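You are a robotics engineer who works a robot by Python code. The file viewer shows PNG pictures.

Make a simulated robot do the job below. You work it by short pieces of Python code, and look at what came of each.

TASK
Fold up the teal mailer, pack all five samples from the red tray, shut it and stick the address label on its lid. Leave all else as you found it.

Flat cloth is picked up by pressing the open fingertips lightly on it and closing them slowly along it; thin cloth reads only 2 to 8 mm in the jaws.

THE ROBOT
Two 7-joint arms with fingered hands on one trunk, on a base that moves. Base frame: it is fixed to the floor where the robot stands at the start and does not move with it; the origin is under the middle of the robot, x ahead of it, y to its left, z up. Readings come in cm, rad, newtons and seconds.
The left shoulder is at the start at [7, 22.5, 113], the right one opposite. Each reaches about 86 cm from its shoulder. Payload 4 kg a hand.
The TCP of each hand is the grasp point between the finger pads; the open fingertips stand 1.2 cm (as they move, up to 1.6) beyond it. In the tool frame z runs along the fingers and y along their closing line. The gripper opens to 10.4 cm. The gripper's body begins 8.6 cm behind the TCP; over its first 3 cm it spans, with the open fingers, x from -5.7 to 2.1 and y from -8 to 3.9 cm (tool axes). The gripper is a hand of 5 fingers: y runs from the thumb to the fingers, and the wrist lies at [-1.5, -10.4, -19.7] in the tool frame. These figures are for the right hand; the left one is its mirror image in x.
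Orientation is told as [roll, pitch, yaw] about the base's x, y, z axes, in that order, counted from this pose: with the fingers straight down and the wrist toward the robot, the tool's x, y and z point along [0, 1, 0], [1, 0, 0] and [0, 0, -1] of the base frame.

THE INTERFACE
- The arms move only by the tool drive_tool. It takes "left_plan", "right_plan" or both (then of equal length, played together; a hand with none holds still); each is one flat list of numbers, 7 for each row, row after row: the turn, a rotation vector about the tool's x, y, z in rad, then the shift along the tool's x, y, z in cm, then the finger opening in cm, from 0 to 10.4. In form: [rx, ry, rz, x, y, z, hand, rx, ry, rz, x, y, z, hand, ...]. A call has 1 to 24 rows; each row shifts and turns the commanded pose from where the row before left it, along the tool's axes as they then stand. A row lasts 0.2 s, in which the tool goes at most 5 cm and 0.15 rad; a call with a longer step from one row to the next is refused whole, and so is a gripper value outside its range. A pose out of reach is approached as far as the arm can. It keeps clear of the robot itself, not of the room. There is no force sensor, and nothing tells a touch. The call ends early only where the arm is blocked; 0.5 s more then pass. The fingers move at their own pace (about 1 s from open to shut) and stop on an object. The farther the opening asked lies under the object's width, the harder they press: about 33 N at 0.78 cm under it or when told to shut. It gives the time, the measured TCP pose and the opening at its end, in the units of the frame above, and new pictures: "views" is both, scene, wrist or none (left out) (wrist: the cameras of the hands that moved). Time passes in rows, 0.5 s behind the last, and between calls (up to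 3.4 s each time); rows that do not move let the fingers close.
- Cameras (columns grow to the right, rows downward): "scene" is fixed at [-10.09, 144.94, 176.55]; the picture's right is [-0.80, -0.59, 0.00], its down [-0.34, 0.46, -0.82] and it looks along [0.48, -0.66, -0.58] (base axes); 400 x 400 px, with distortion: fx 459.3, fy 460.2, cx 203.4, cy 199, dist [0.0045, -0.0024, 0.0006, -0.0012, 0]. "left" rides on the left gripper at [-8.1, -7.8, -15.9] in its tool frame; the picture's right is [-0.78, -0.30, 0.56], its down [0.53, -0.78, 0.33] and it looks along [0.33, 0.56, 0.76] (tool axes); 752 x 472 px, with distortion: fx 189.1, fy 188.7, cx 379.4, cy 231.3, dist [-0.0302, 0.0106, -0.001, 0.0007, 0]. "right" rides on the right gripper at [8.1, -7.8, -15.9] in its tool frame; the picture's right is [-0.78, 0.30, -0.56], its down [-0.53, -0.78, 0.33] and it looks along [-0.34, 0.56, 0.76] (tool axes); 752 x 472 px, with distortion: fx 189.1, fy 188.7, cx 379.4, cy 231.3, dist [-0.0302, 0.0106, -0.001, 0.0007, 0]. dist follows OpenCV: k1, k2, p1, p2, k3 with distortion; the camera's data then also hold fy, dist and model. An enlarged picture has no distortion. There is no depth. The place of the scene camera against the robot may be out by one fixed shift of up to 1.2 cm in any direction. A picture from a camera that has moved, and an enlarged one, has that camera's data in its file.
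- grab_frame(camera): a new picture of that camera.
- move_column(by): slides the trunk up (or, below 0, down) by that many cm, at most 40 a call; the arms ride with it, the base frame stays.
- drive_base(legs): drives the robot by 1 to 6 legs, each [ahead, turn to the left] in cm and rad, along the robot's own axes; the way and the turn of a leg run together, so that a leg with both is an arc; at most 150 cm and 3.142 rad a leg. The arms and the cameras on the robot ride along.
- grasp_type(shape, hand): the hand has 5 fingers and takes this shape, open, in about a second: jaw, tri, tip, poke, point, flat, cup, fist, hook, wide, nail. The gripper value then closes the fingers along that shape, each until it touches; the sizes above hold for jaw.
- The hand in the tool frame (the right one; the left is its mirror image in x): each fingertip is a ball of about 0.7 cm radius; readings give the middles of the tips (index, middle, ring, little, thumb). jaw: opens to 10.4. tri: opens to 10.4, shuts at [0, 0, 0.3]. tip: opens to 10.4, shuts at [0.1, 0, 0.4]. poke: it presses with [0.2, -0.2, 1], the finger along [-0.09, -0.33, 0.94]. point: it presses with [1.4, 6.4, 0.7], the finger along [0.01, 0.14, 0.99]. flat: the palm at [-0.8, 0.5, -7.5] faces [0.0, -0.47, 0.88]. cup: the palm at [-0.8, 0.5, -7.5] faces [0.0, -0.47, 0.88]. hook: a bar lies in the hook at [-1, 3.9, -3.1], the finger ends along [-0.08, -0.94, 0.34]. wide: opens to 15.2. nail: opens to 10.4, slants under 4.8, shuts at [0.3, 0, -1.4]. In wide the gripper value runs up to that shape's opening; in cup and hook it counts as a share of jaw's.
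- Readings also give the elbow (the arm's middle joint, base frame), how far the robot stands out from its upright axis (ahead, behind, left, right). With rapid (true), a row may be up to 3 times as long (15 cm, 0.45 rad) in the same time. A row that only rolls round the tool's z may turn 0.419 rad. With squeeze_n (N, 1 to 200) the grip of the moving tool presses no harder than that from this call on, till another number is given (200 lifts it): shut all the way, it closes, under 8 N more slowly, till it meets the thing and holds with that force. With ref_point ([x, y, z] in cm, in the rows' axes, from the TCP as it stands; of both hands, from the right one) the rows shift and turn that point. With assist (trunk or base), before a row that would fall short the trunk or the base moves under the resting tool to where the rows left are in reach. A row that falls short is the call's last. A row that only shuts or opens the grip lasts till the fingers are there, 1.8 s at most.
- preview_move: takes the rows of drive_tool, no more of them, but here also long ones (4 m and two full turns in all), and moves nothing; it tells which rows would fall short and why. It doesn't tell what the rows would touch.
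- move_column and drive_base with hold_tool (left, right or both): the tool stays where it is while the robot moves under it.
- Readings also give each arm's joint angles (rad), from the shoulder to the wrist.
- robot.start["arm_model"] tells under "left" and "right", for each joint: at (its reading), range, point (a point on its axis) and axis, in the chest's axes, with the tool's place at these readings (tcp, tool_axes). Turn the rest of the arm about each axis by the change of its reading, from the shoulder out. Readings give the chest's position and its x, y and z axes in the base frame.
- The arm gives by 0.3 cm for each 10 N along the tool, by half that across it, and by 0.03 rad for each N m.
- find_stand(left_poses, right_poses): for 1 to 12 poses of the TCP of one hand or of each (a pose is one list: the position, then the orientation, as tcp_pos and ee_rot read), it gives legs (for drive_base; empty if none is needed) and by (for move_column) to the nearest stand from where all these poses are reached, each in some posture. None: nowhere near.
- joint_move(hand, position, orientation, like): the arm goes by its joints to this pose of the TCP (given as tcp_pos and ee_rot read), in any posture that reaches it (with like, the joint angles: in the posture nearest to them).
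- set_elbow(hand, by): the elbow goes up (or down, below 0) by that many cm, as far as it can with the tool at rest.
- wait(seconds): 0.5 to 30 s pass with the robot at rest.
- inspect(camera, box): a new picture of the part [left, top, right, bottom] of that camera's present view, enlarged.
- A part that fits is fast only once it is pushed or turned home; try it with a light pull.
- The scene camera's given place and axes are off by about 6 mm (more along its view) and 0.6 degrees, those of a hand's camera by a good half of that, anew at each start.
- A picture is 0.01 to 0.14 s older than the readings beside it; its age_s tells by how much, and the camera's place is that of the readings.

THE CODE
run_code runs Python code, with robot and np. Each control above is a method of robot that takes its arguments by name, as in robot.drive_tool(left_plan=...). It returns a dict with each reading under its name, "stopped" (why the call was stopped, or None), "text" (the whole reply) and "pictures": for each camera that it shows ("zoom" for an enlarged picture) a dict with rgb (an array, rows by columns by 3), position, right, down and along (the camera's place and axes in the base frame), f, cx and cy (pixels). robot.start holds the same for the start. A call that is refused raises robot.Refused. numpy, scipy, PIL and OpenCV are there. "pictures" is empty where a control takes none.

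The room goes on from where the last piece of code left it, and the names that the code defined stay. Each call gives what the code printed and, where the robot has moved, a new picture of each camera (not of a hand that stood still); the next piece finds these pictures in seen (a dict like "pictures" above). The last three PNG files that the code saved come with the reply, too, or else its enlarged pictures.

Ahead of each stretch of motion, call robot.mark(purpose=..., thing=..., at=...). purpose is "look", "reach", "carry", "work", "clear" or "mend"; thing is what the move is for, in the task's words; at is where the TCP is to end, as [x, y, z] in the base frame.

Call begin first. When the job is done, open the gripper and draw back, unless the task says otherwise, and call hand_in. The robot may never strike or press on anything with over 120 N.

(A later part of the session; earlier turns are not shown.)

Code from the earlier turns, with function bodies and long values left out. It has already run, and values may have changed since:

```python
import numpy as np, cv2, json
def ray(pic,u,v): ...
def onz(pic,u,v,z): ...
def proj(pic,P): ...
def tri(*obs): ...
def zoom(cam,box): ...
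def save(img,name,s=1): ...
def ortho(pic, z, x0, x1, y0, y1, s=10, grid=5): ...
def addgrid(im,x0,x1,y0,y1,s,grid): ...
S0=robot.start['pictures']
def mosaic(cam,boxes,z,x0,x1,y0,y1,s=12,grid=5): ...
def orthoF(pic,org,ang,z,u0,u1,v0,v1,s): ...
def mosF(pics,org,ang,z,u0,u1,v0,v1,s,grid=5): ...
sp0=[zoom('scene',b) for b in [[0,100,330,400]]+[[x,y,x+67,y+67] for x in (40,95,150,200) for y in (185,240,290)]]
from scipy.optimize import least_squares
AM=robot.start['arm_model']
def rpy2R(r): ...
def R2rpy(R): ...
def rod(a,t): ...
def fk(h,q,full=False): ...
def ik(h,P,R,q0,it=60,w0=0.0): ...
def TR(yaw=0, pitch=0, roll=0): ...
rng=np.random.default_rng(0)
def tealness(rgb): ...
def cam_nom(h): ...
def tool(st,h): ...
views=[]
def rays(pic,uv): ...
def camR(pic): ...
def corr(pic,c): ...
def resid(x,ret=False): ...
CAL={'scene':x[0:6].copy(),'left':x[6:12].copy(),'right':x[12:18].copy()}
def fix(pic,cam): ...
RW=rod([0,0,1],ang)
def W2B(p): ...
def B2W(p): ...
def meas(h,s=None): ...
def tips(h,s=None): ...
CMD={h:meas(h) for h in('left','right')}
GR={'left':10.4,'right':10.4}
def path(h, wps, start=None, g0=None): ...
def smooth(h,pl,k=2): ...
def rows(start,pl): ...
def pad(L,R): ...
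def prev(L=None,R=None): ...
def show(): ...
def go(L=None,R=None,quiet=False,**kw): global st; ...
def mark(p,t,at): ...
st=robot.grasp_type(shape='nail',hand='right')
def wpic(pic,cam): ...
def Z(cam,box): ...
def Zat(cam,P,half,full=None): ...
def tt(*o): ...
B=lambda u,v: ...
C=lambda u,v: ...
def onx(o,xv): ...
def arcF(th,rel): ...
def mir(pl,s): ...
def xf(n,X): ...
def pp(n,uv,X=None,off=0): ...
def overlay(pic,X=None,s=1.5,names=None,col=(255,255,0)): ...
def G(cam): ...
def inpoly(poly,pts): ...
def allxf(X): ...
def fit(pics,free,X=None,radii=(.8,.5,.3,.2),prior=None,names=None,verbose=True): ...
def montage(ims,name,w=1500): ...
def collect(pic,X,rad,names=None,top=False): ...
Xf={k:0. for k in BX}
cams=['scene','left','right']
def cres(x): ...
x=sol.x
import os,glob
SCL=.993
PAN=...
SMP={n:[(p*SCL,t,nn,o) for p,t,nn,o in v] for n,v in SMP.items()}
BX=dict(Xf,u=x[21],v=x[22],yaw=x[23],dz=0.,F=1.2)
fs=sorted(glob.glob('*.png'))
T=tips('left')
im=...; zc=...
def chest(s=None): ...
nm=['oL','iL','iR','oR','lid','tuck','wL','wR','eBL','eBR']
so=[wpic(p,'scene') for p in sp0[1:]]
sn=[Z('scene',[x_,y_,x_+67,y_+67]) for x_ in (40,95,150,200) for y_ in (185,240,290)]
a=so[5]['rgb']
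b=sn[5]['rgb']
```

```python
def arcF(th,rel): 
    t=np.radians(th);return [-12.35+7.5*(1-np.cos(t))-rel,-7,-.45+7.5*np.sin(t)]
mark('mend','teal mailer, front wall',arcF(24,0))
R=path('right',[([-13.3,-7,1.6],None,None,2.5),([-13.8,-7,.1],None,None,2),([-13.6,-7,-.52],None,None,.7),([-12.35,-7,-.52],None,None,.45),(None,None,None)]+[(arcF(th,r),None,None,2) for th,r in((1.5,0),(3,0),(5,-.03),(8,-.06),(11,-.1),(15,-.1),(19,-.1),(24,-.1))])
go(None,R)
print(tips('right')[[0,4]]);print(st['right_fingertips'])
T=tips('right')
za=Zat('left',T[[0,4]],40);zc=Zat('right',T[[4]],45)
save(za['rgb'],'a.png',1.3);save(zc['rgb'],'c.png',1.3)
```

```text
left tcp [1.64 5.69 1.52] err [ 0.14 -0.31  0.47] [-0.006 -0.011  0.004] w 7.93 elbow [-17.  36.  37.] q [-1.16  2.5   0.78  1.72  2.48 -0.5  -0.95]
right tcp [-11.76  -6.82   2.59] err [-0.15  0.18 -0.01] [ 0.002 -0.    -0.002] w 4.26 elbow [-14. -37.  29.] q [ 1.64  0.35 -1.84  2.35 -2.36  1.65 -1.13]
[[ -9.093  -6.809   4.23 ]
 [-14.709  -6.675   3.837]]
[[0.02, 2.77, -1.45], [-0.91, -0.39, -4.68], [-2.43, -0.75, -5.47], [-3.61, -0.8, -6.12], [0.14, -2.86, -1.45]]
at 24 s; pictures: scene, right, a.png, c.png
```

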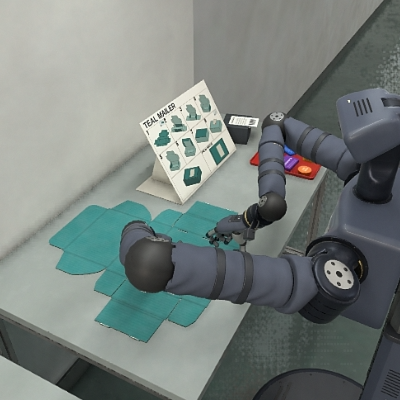

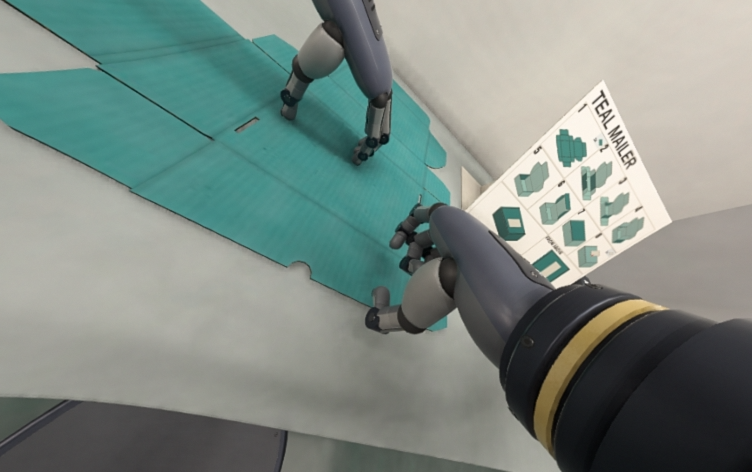

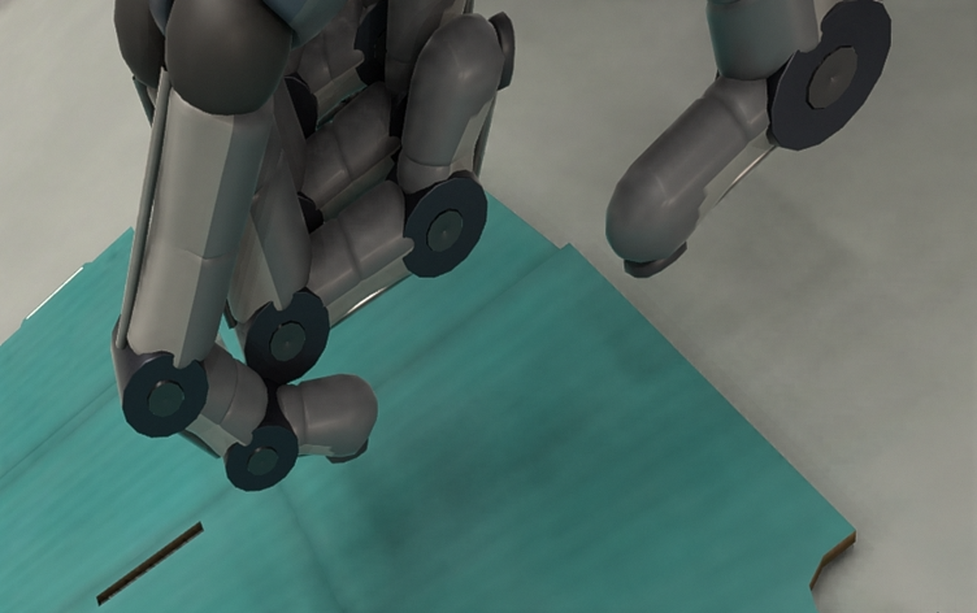

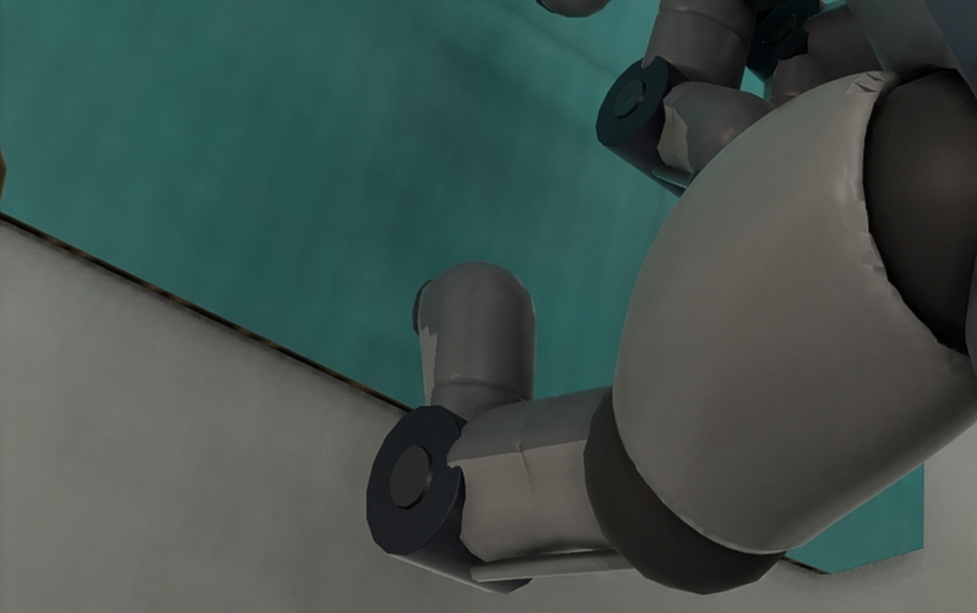

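```python
pl_,pr_,ps_=G('left'),G('right'),Z('scene',[40,170,260,360])
BX=fit([pl_,pr_,ps_],['u','v','yaw','dz','F','eFL','eFR'],radii=(.6,.3,.2,.15))
save(overlay(pr_),'b.png')
fs_=[wpic(S0['scene'],'scene'),pr_]
a=mosF([fs_[0]],(0,0),0,.1,-35,50,-100,50,7,5);b=mosF([wpic(views[2][1],'right'),wpic(views[3][1],'right'),pr_],(0,0),0,.1,-35,5,-40,40,13,5)
save(a,'a.png');save(b,'c.png')
```

```text
{'u': (0.24, ''), 'v': (0.31, ''), 'yaw': (0.67, ''), 'dz': (0.11, ''), 'F': (-1.46, 63), 'eFL': (-0.16, 64), 'eFR': (0.23, 19)} med 0.046
at 24 s; pictures: b.png, a.png, c.png
```

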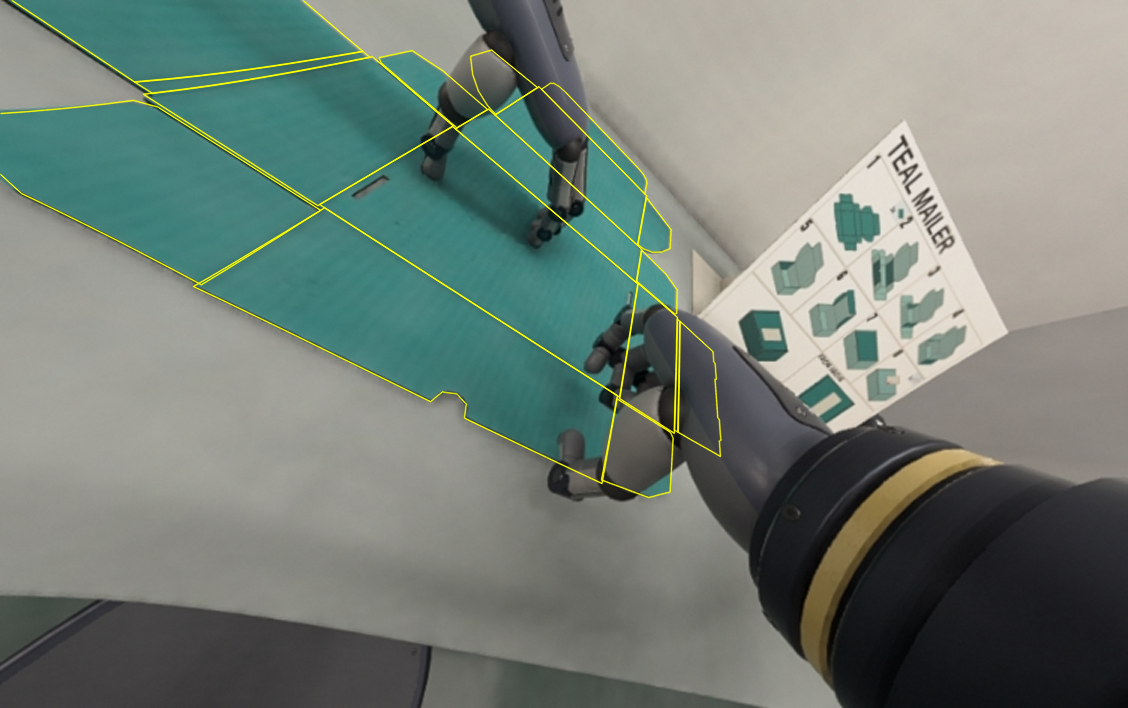

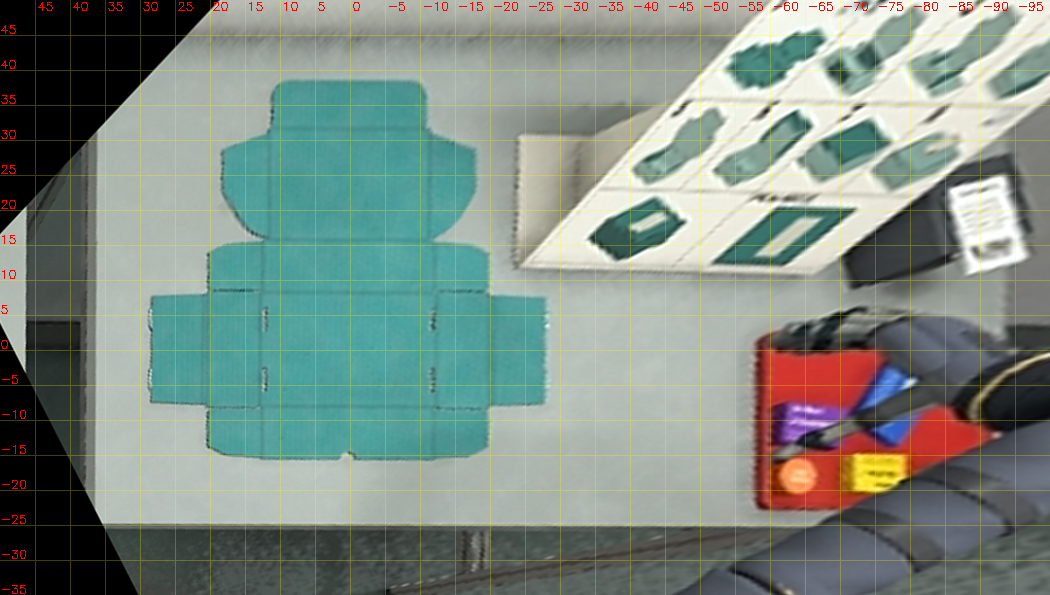

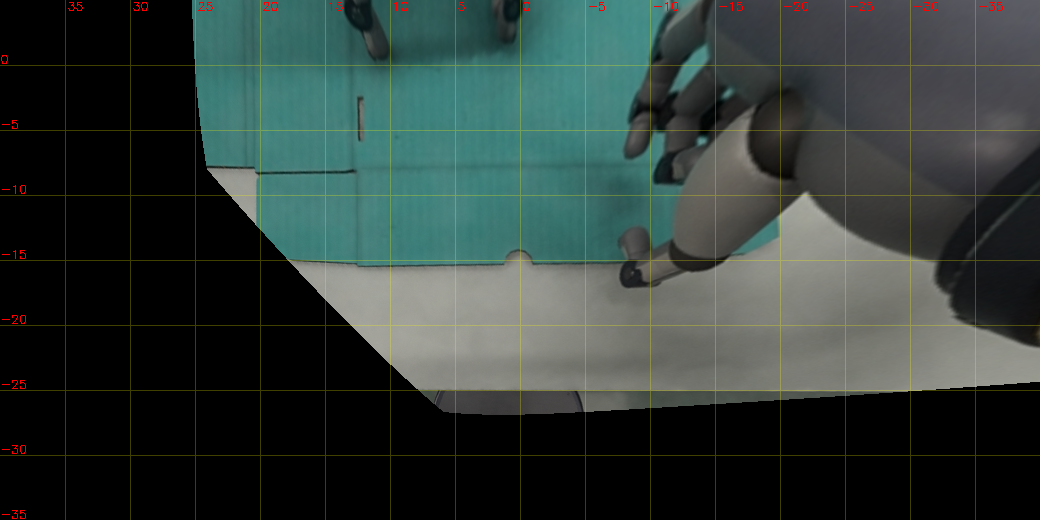

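```python
L=path('left',[([1.5,6,1.3],None,None,2),([-10.6,6,1.3],None,None,1.5)])
prev(L,None)
for yw in(0,20,35,50):
  for v in (-9,):
    Rr=TR(yw,4);th=np.array([.12,-2.88,-1.45])
    R=path('right',[(np.array([-29.5,v,3])-Rr@th,Rr,None,3),(np.array([-29,v,-.9])-Rr@th,None,None,3),(np.array([-27,v,-.9])-Rr@th,None,None,3)])
    print(yw,v);prev(None,R)
a=mosF([G('scene')],(0,0),0,27,-70,0,-40,50,8,5);save(a,'a.png')
```

```text
n 10 k 1 every row is in reach
left fingertips at the last pose, as now bent (base frame): [[43.8, 70.8, 86.8], [45.4, 71.4, 86.8], [47.0, 71.8, 87.2], [48.3, 72.4, 88.6], [41.3, 80.0, 86.9]]
0 -9
n 9 k 1 right hand would fall short: row 3, 4, 5, 6 (row 3: joint 4 at its end (1 is at the shoulder); short by 1.5 cm and 0.0 rad; the last pose is in reach with the trunk moved by 15.0 cm; with assist the robot looks for a place from which the rows are in reach)
right fingertips at the last pose, as now bent (base frame): [[34.5, 59.2, 85.4], [31.2, 57.6, 88.5], [31.1, 56.0, 89.2], [31.2, 54.9, 89.8], [28.8, 58.2, 85.1]]
20 -9
n 9 k 1 right hand would fall short: row 3, 4, 5, 6 (row 3: joint 4 at its end (1 is at the shoulder); short by 2.3 cm and 0.052 rad; the last pose is in reach with the trunk moved by 15.0 cm; with assist the robot looks for a place from which the rows are in reach)
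right fingertips at the last pose, as now bent (base frame): [[33.8, 61.0, 85.4], [31.3, 58.4, 88.5], [31.8, 56.9, 89.2], [32.2, 55.8, 89.8], [28.8, 58.2, 85.1]]
35 -9
n 9 k 1 right hand would fall short: row 3, 4, 5, 6 (row 3: joint 4 at its end (1 is at the shoulder); short by 2.8 cm and 0.105 rad; the last pose is in reach with the trunk moved by 10.0 cm; with assist the robot looks for a place from which the rows are in reach)
right fingertips at the last pose, as now bent (base frame): [[32.9, 62.2, 85.4], [31.2, 59.1, 88.5], [32.0, 57.7, 89.3], [32.7, 56.8, 89.9], [28.8, 58.2, 85.1]]
50 -9
n 10 k 1 right hand would fall short: row 3, 4, 5, 6, 7 (row 3: joint 4 at its end (1 is at the shoulder); short by 2.1 cm and 0.105 rad; the last pose is in reach with the trunk moved by 10.0 cm; with assist the robot looks for a place from which the rows are in reach)
right fingertips at the last pose, as now bent (base frame): [[31.8, 63.1, 85.4], [30.9, 59.6, 88.5], [32.1, 58.5, 89.3], [32.9, 57.8, 89.9], [28.9, 58.2, 85.1]]
at 24 s; pictures: scene, a.png
```

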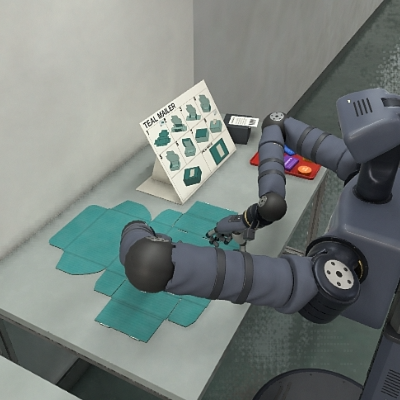

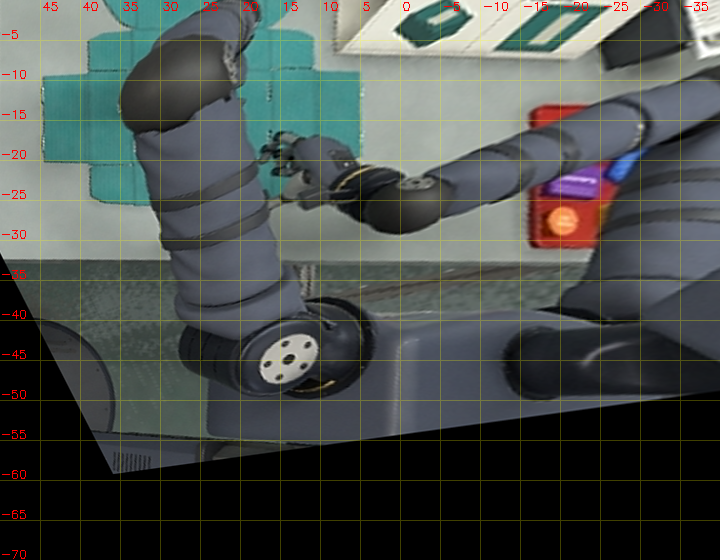

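```python
def resync():
    # commanded poses after base or trunk moves, from a zero preview
    for h in('left','right'):
        r=robot.preview_move(**{h+'_plan':[0,0,0,0,0,0,GR[h]]})
        k=[k for k in r if 'fingertips at the last' in k and k.startswith(h)][0]
        P,Rm=meas(h);d=(B2W(np.array(r[k],float))-tips(h)).mean(0)
        CMD[h]=(P+d,Rm)
mark('work','teal mailer',[-10.6,6,1.3])
go(path('left',[([1.5,6,1.3],None,None,2,2)]),path('right',[([-14.8,-7,2.0],None,None,2)]))
st=robot.drive_base(legs=[[-12.3,0]]);print(st['stopped'],st['robot x, y, heading'])
resync();show();print(CMD['left'][0],CMD['right'][0])
pl_,pr_,ps_=G('left'),G('right'),Z('scene',[40,170,280,380])
X=dict(BX,u=BX['u']+meas('left')[0][0]-1.6,v=BX['v']+meas('left')[0][1]-5.8,F=0,eFL=0,eFR=0,dz=.07)
save(overlay(pr_,X),'a.png');save(overlay(ps_,X,2),'b.png')
```

```text
left tcp [1.57 5.85 1.5 ] err [ 0.07 -0.15  0.2 ] [-0.005 -0.009  0.006] w 7.84 elbow [-17.  36.  37.] q [-1.15  2.5   0.78  1.73  2.48 -0.5  -0.95]
right tcp [-14.79  -6.79   2.06] err [0.01 0.21 0.06] [ 0.002 -0.002 -0.003] w 4.26 elbow [-13. -36.  28.] q [ 1.61  0.3  -1.86  2.42 -2.37  1.74 -1.03]
None [-8.29, 58.65, 0.113]
left tcp [-10.91   6.34   1.44] err [ 0.11  0.02 -0.08] [0. 0. 0.] w 7.85 elbow [-29.  37.  37.] q [-1.15  2.5   0.79  1.73  2.48 -0.51 -0.96]
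right tcp [-27.23  -6.2    1.94] err [ 0.06  0.13 -0.09] [0. 0. 0.] w 4.26 elbow [-26. -35.  28.] q [ 1.61  0.3  -1.86  2.42 -2.37  1.74 -1.03]
[-11.023   6.323   1.524] [-27.296  -6.324   2.027]
at 26 s; pictures: scene, right, left, a.png, b.png
```

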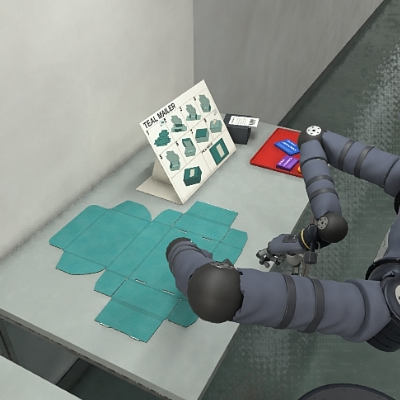

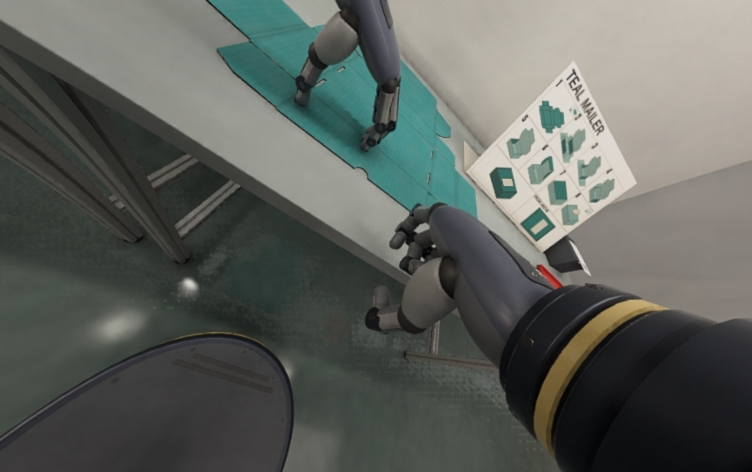

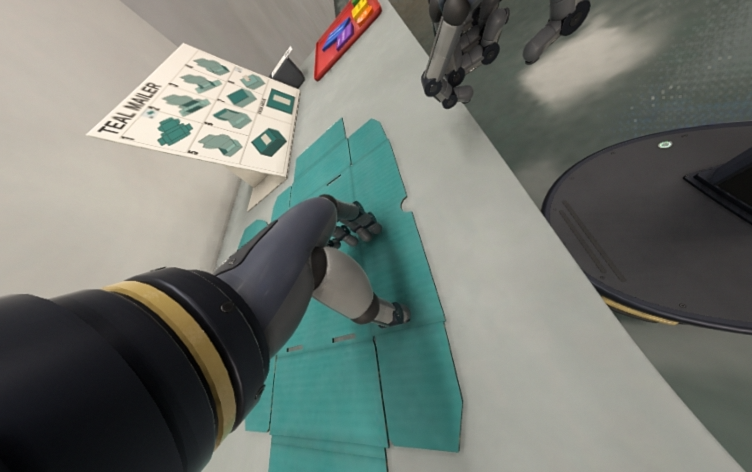

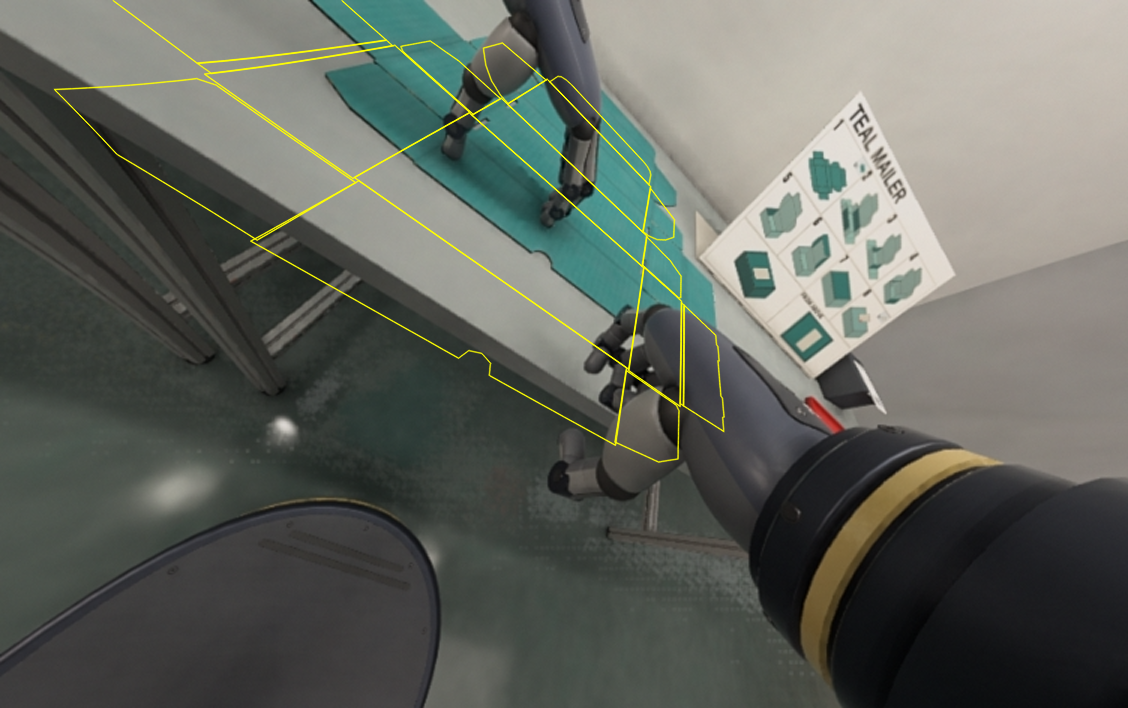

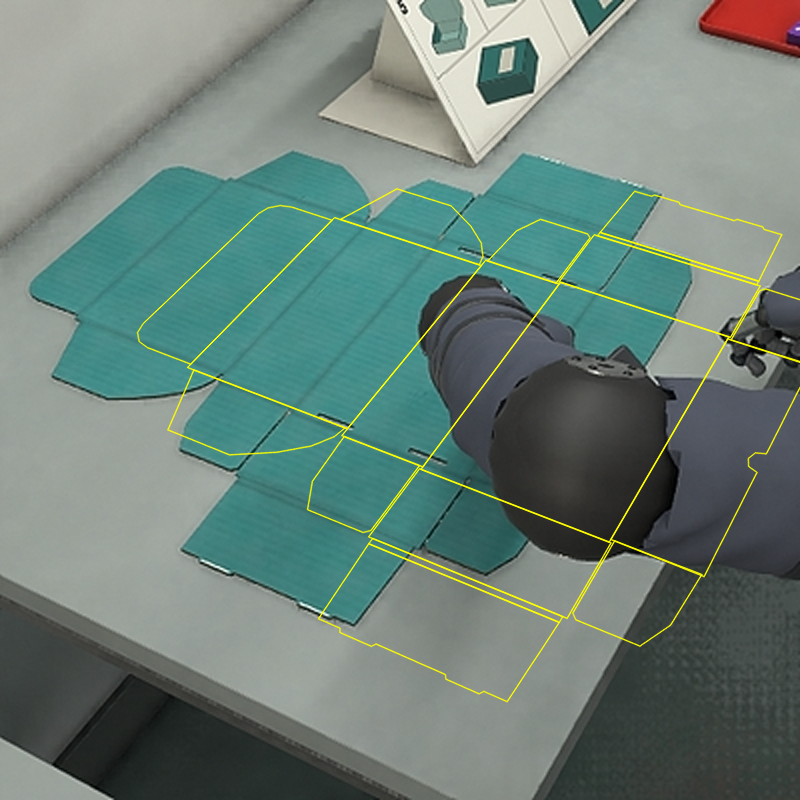

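```python
def W2C(p,R):
    c_,A=chest();return A@(W2B(p)-c_),A@RW@R
def C2W(p):
    c_,A=chest();return B2W(np.array(p)@A+c_)
def sols(h,p,R,n=30):
    P,Rc=W2C(p,R);rg=np.array(AM[h]['range']);out=[]
    for t in range(n):
        q,e=ik(h,P,Rc,rng.uniform(rg[:,0],rg[:,1])*.85)
        if e<.05: out.append(q)
    return out
for p in([1.5,5,9],[-11,6,1.3]):
    P,Rc=W2C(p,TR(-80,0))
    for q0 in([1.9,.6,-2.1,1.5,2.3,-.6,-.8],[1.5,.5,-1.7,1.5,2.3,-.9,-.8],[1.2,.5,-1.3,1.5,2.0,-1.2,-.6]):
        q,e=ik('left',P,Rc,q0);print(q.round(2),round(e,3),C2W(fk('left',q,True)[2][3]).round(0))
print(B2W(st['chest position']))
```

```text
[ 1.8   0.46 -1.98  1.08  2.44 -1.   -1.01] 0.003 [-25.  31.  33.]
[ 1.68  0.49 -1.72  1.08  2.2  -1.09 -0.91] 0.0 [-25.  32.  30.]
[ 1.45  0.48 -1.27  1.08  1.82 -1.28 -0.82] 0.0 [-25.  32.  24.]
[ 1.88  0.7  -2.2   1.72  2.26 -0.59 -0.79] 0.0 [-29.  38.  34.]
[ 1.68  0.78 -1.9   1.72  1.99 -0.74 -0.64] 0.0 [-30.  40.  29.]
[ 1.28  0.79 -1.35  1.72  1.68 -1.03 -0.54] 0.0 [-31.  40.  20.]
[-63.525  -2.902  26.97 ]
at 26 s; pictures: none, as the robot has not moved
```

```python
def jm(h,p,R,like):
    global st
    st=robot.joint_move(hand=h,position=[float(v) for v in W2B(p)],orientation=[float(v) for v in R2rpy(RW@R)],like=[float(v) for v in like])
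    CMD[h]=(np.array(p,float),R);print('jm',st['stopped'],st['time_s']);show()
mark('mend','teal mailer',[1,5.5,1.1])
go(path('left',[([-10,6,9],TR(-80,0),None,3)]),None,quiet=True)
jm('left',[1,5.5,8],TR(-80,0),[1.68,0.49,-1.72,1.08,2.2,-1.09,-0.91])
```

```text
jm None 33.6
left tcp [0.96 5.51 7.98] err [-0.04  0.01 -0.02] [-0.002 -0.001 -0.002] w 8.0 elbow [-25.  33.  28.] q [ 1.62  0.52 -1.64  1.12  2.12 -1.1  -0.89]
right tcp [-27.25  -6.19   1.97] err [ 0.04  0.13 -0.06] [0. 0. 0.] w 4.26 elbow [-26. -35.  28.] q [ 1.61  0.3  -1.85  2.43 -2.37  1.74 -1.03]
at 34 s; pictures: scene, left
```

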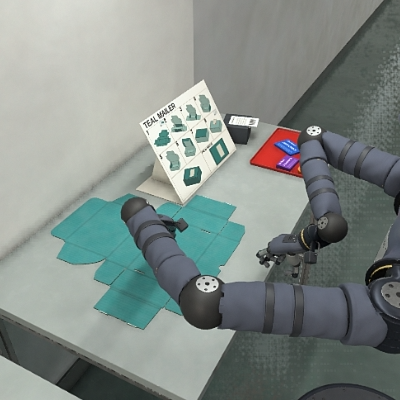

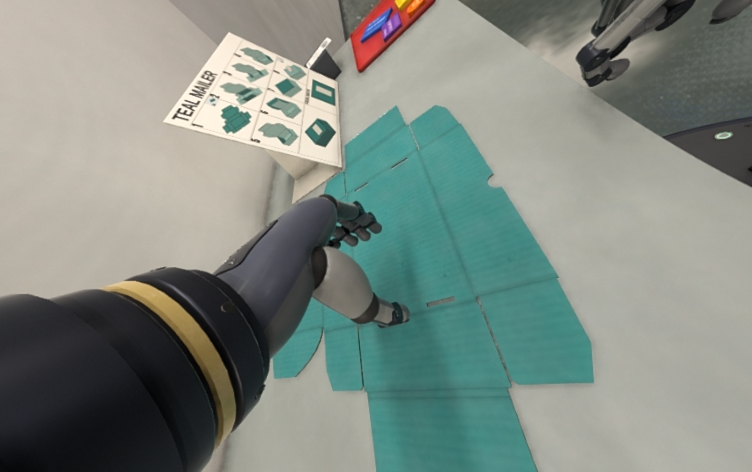

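```python
pl_,pr_,ps_=G('left'),G('right'),Z('scene',[40,170,280,380])
X=dict(BX,F=0,eFL=0,eFR=0,dz=.07)
X=fit([pl_,ps_],['u','v','yaw'],X,radii=(4,3,2,1.2,.6,.3))
save(overlay(pl_,X),'a.png');save(overlay(ps_,X,2),'b.png')
```

```text
{'u': (2.62, ''), 'v': (-2.52, ''), 'yaw': (-0.09, '')} med 0.07
at 34 s; pictures: a.png, b.png
```

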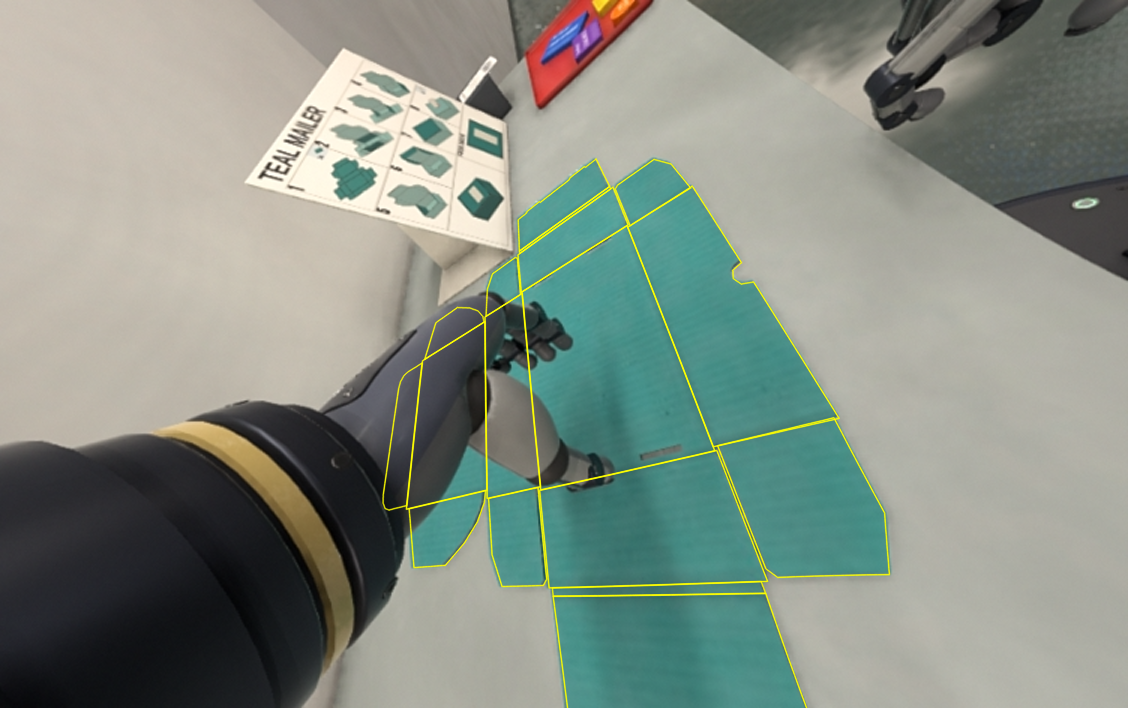

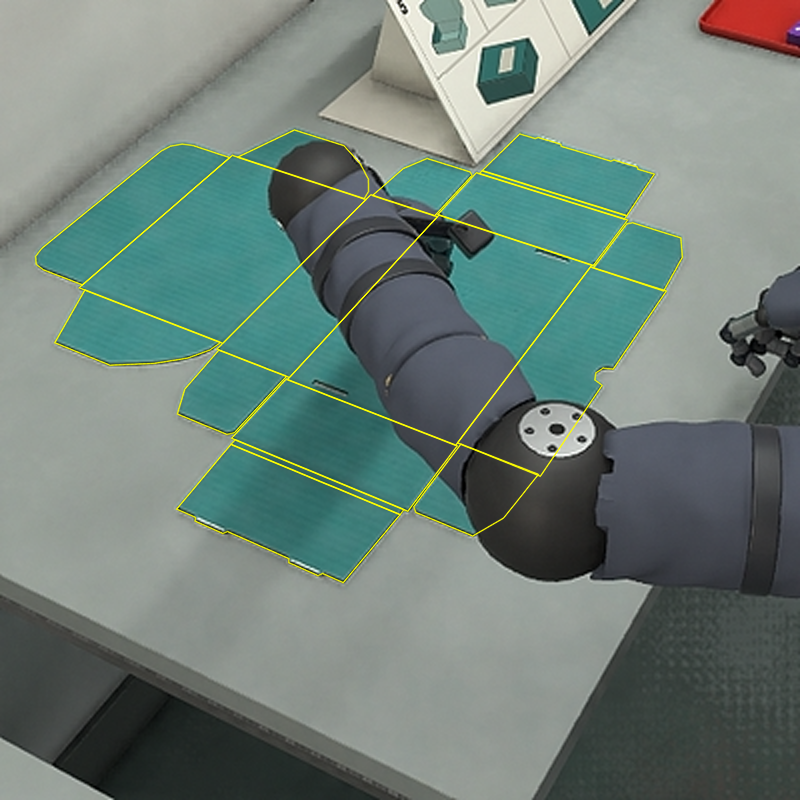

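```python
BX=X
mark('work','teal mailer',[-11.3,5,1.1])
L=path('left',[([3.6,2.5,2.3],None,None,2.2),([3.6,2.5,1.1],None,None,.6),(None,None,None),([2.9,2.6,1.1],None,None,1),([-10.6,4.9,1.1],None,None,1.6),([-11.3,5,1.1],None,None,1)])
R=path('right',[([-28,-7,2.2],None,None,1,6)])
go(L,R)
pl_,pr_,ps_=G('left'),G('right'),Z('scene',[40,170,280,380])
X=dict(BX,u=BX['u']-14.9,v=BX['v']+2.5)
X=fit([pl_,ps_,pr_],['u','v','yaw'],X,radii=(2,1.2,.6,.3))
X=fit([pl_,ps_,pr_],['u','v','yaw','F'],X,radii=(.6,.3))
save(overlay(pr_,X),'a.png');save(overlay(ps_,X,2),'b.png')
```

```text
left tcp [-11.04   4.85   1.52] err [ 0.26 -0.15  0.42] [-0.01  -0.011  0.002] w 7.7 elbow [-30.  40.  27.] q [ 1.59  0.78 -1.78  1.73  1.89 -0.79 -0.57]
right tcp [-28.01  -7.03   2.15] err [-0.01 -0.03 -0.05] [0. 0. 0.] w 4.26 elbow [-26. -36.  28.] q [ 1.62  0.32 -1.86  2.46 -2.37  1.75 -1.02]
{'u': (-13.74, ''), 'v': (-1.86, ''), 'yaw': (0.04, '')} med 0.091
{'u': (-13.76, ''), 'v': (-2.05, ''), 'yaw': (-0.05, ''), 'F': (0.0, '')} med 0.091
at 38 s; pictures: scene, right, left, a.png, b.png
```

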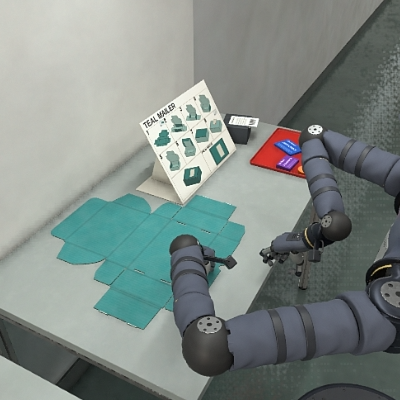

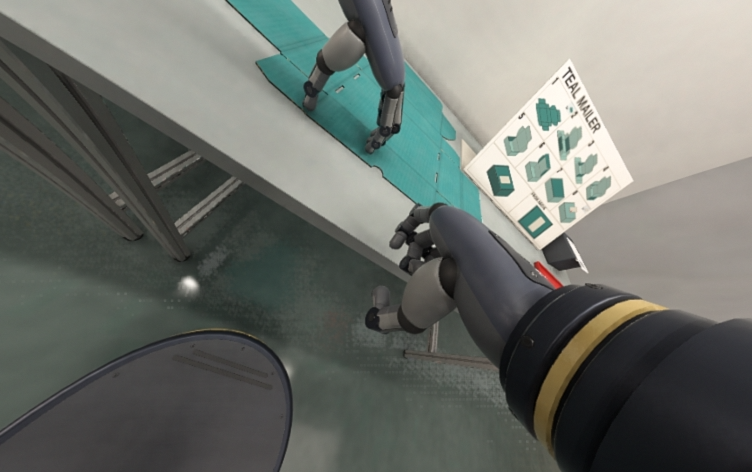

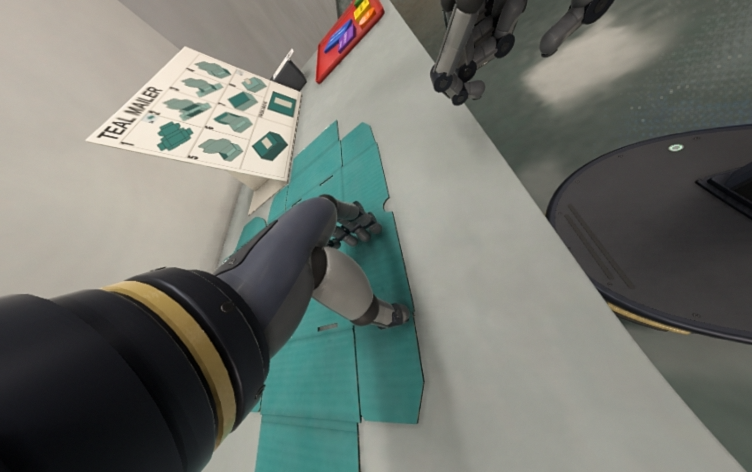

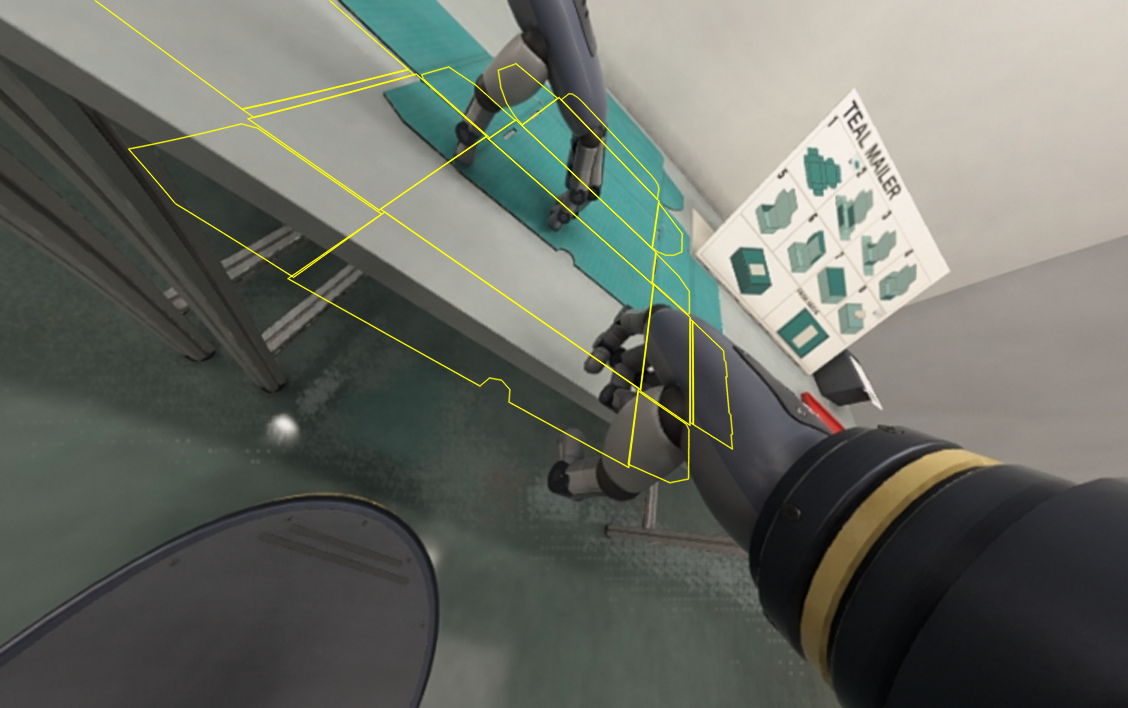

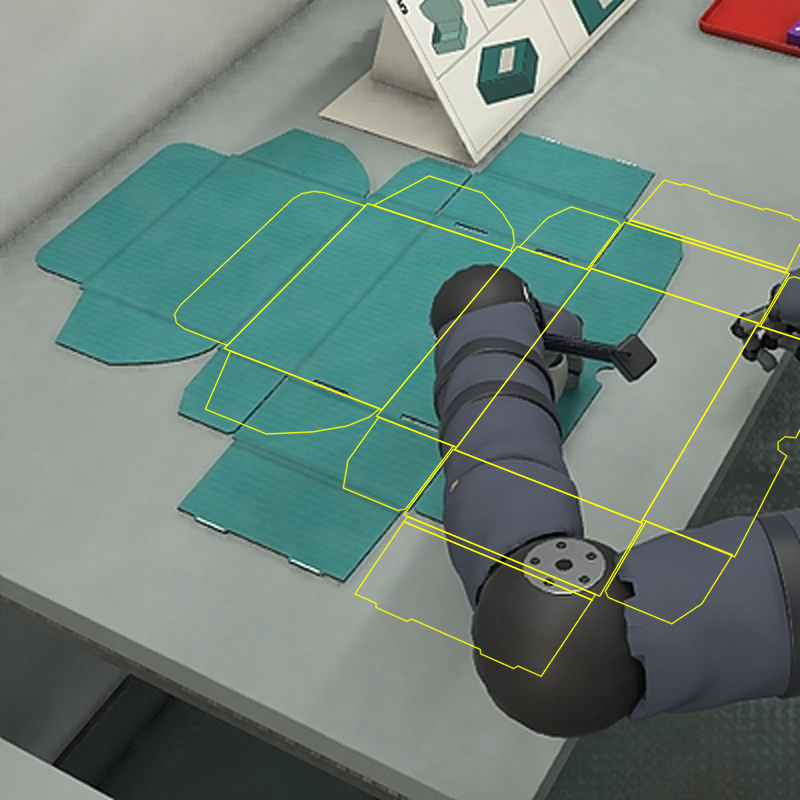

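```python
mark('mend','teal mailer',[1,11,2.5])
go(path('left',[([-10,6,3.5],None,None,2.5),([.5,10.5,3.5],TR(-72,0),10.4,3.5)]),None,quiet=True)
st=robot.grasp_type(shape='flat',hand='left');show();print(st['left_fingertips']);print(tips('left'))
pl_,pr_,ps_=G('left'),G('right'),Z('scene',[40,170,280,380])
BX=fit([pl_,ps_,pr_],['u','v','yaw'],BX,radii=(1.2,.6,.3))
T=tips('left')
for cam,n in(('right','a'),('left','b')):
    zc=Zat(cam,T,35);im=zc['rgb'].copy()
    for (u,v),t in zip(proj(zc,T),T): cv2.circle(im,(int(u),int(v)),int(.7*zc['f']/((t-zc['position'])@zc['along'])),(255,0,0),1)
    save(im,n+'.png',1.3)
```

```text
left tcp [ 0.52 10.37  3.53] err [ 0.02 -0.13  0.03] [ 0.     0.002 -0.004] w 0.01 elbow [-27.  37.  27.] q [ 1.55  0.66 -1.66  1.24  2.04 -0.98 -0.81]
right tcp [-27.97  -7.02   2.13] err [ 0.03 -0.02 -0.07] [0. 0. 0.] w 4.26 elbow [-26. -36.  28.] q [ 1.61  0.32 -1.87  2.46 -2.38  1.74 -1.02]
[[-1.08, 9.28, -1.98], [1.01, 10.58, -1.75], [3.2, 9.36, -2.01], [5.29, 7.16, -3.1], [-4.75, 5.19, -4.45]]
[[ 2.33   1.201  5.503]
 [ 4.716  0.601  5.267]
 [ 6.43   2.432  5.524]
 [ 7.751  5.164  6.612]
 [-2.408  3.975  7.984]]
{'u': (2.62, ''), 'v': (-2.56, ''), 'yaw': (-0.05, '')} med 0.075
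at 40 s; pictures: scene, left, a.png, b.png
```

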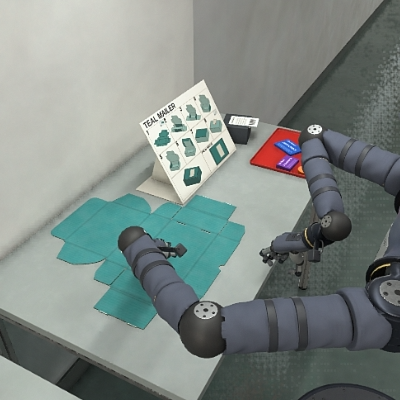

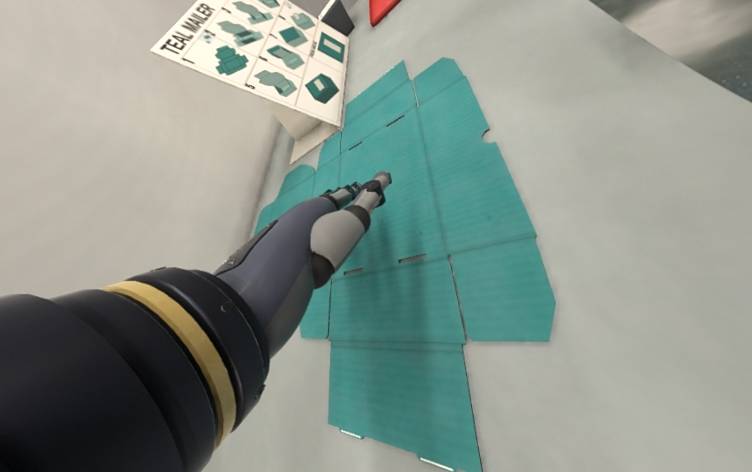

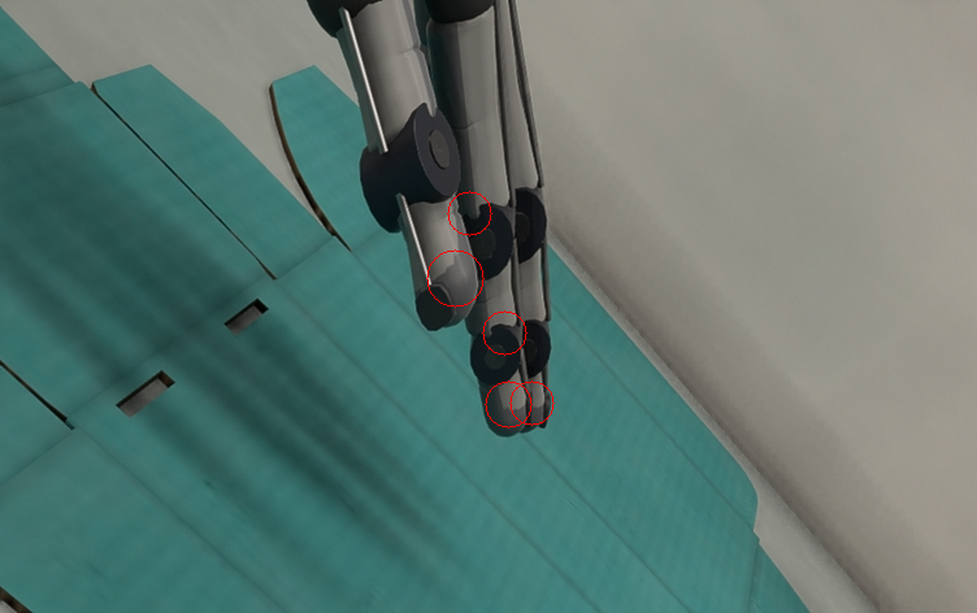

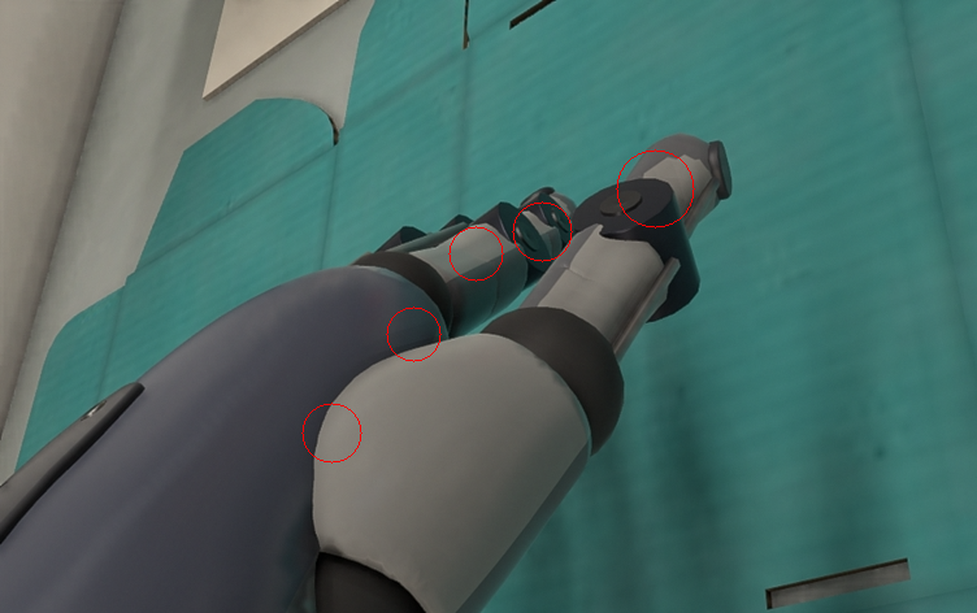

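```python
GR['left']=10.4
FM=np.array([1.01,10.9,-1.56])   # real middle fingertip centre, left flat hand
Rl=TR(-80,5)
def atL(p,R=None,f=None): R=Rl if R is None else R;return np.array(p,float)-R@(FM if f is None else f)
mark('work','teal mailer',atL([1.5,-.8,.35]))
L=path('left',[(atL([5.5,-1.5,2]),Rl,None,2),(atL([5.5,-1.5,.3]),None,None,.6),(None,None,None),(atL([4.8,-1.4,.3]),None,None,1),(atL([1.5,-.8,.3]),None,None,1.2)])
prev(L)
go(L);print(st['left_fingertips']);print(tips('left'))
pl_,pr_,ps_=G('left'),G('right'),Z('scene',[40,170,280,380])
save(overlay(pl_,BX),'a.png');save(overlay(ps_,BX,2),'b.png')
```

```text
n 11 k 1 every row is in reach
left fingertips at the last pose, as now bent (base frame): [[53.3, 71.7, 86.5], [55.7, 71.2, 86.4], [57.4, 73.0, 86.5], [58.6, 75.9, 87.5], [48.5, 74.6, 88.7]]
left tcp [-1.33  9.57 -2.11] err [ 0.03 -0.01  0.09] [-0.007  0.001  0.007] w 0.01 elbow [-29.  37.  22.] q [ 1.38  0.68 -1.59  1.22  2.12 -0.94 -1.06]
right tcp [-27.88  -7.03   2.24] err [ 0.12 -0.03  0.04] [0. 0. 0.] w 4.26 elbow [-26. -36.  28.] q [ 1.61  0.32 -1.87  2.46 -2.38  1.74 -1.02]
[[-1.17, 9.61, -2.37], [1.12, 10.69, -1.97], [3.13, 9.79, -2.43], [5.44, 7.31, -3.26], [-3.98, 5.69, -4.67]]
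[[-0.792  0.172  1.154]
 [ 1.661 -0.51   0.852]
 [ 3.469  0.776  1.222]
 [ 5.284  3.697  1.811]
 [-4.294  3.718  3.081]]
at 43 s; pictures: scene, left, a.png, b.png
```

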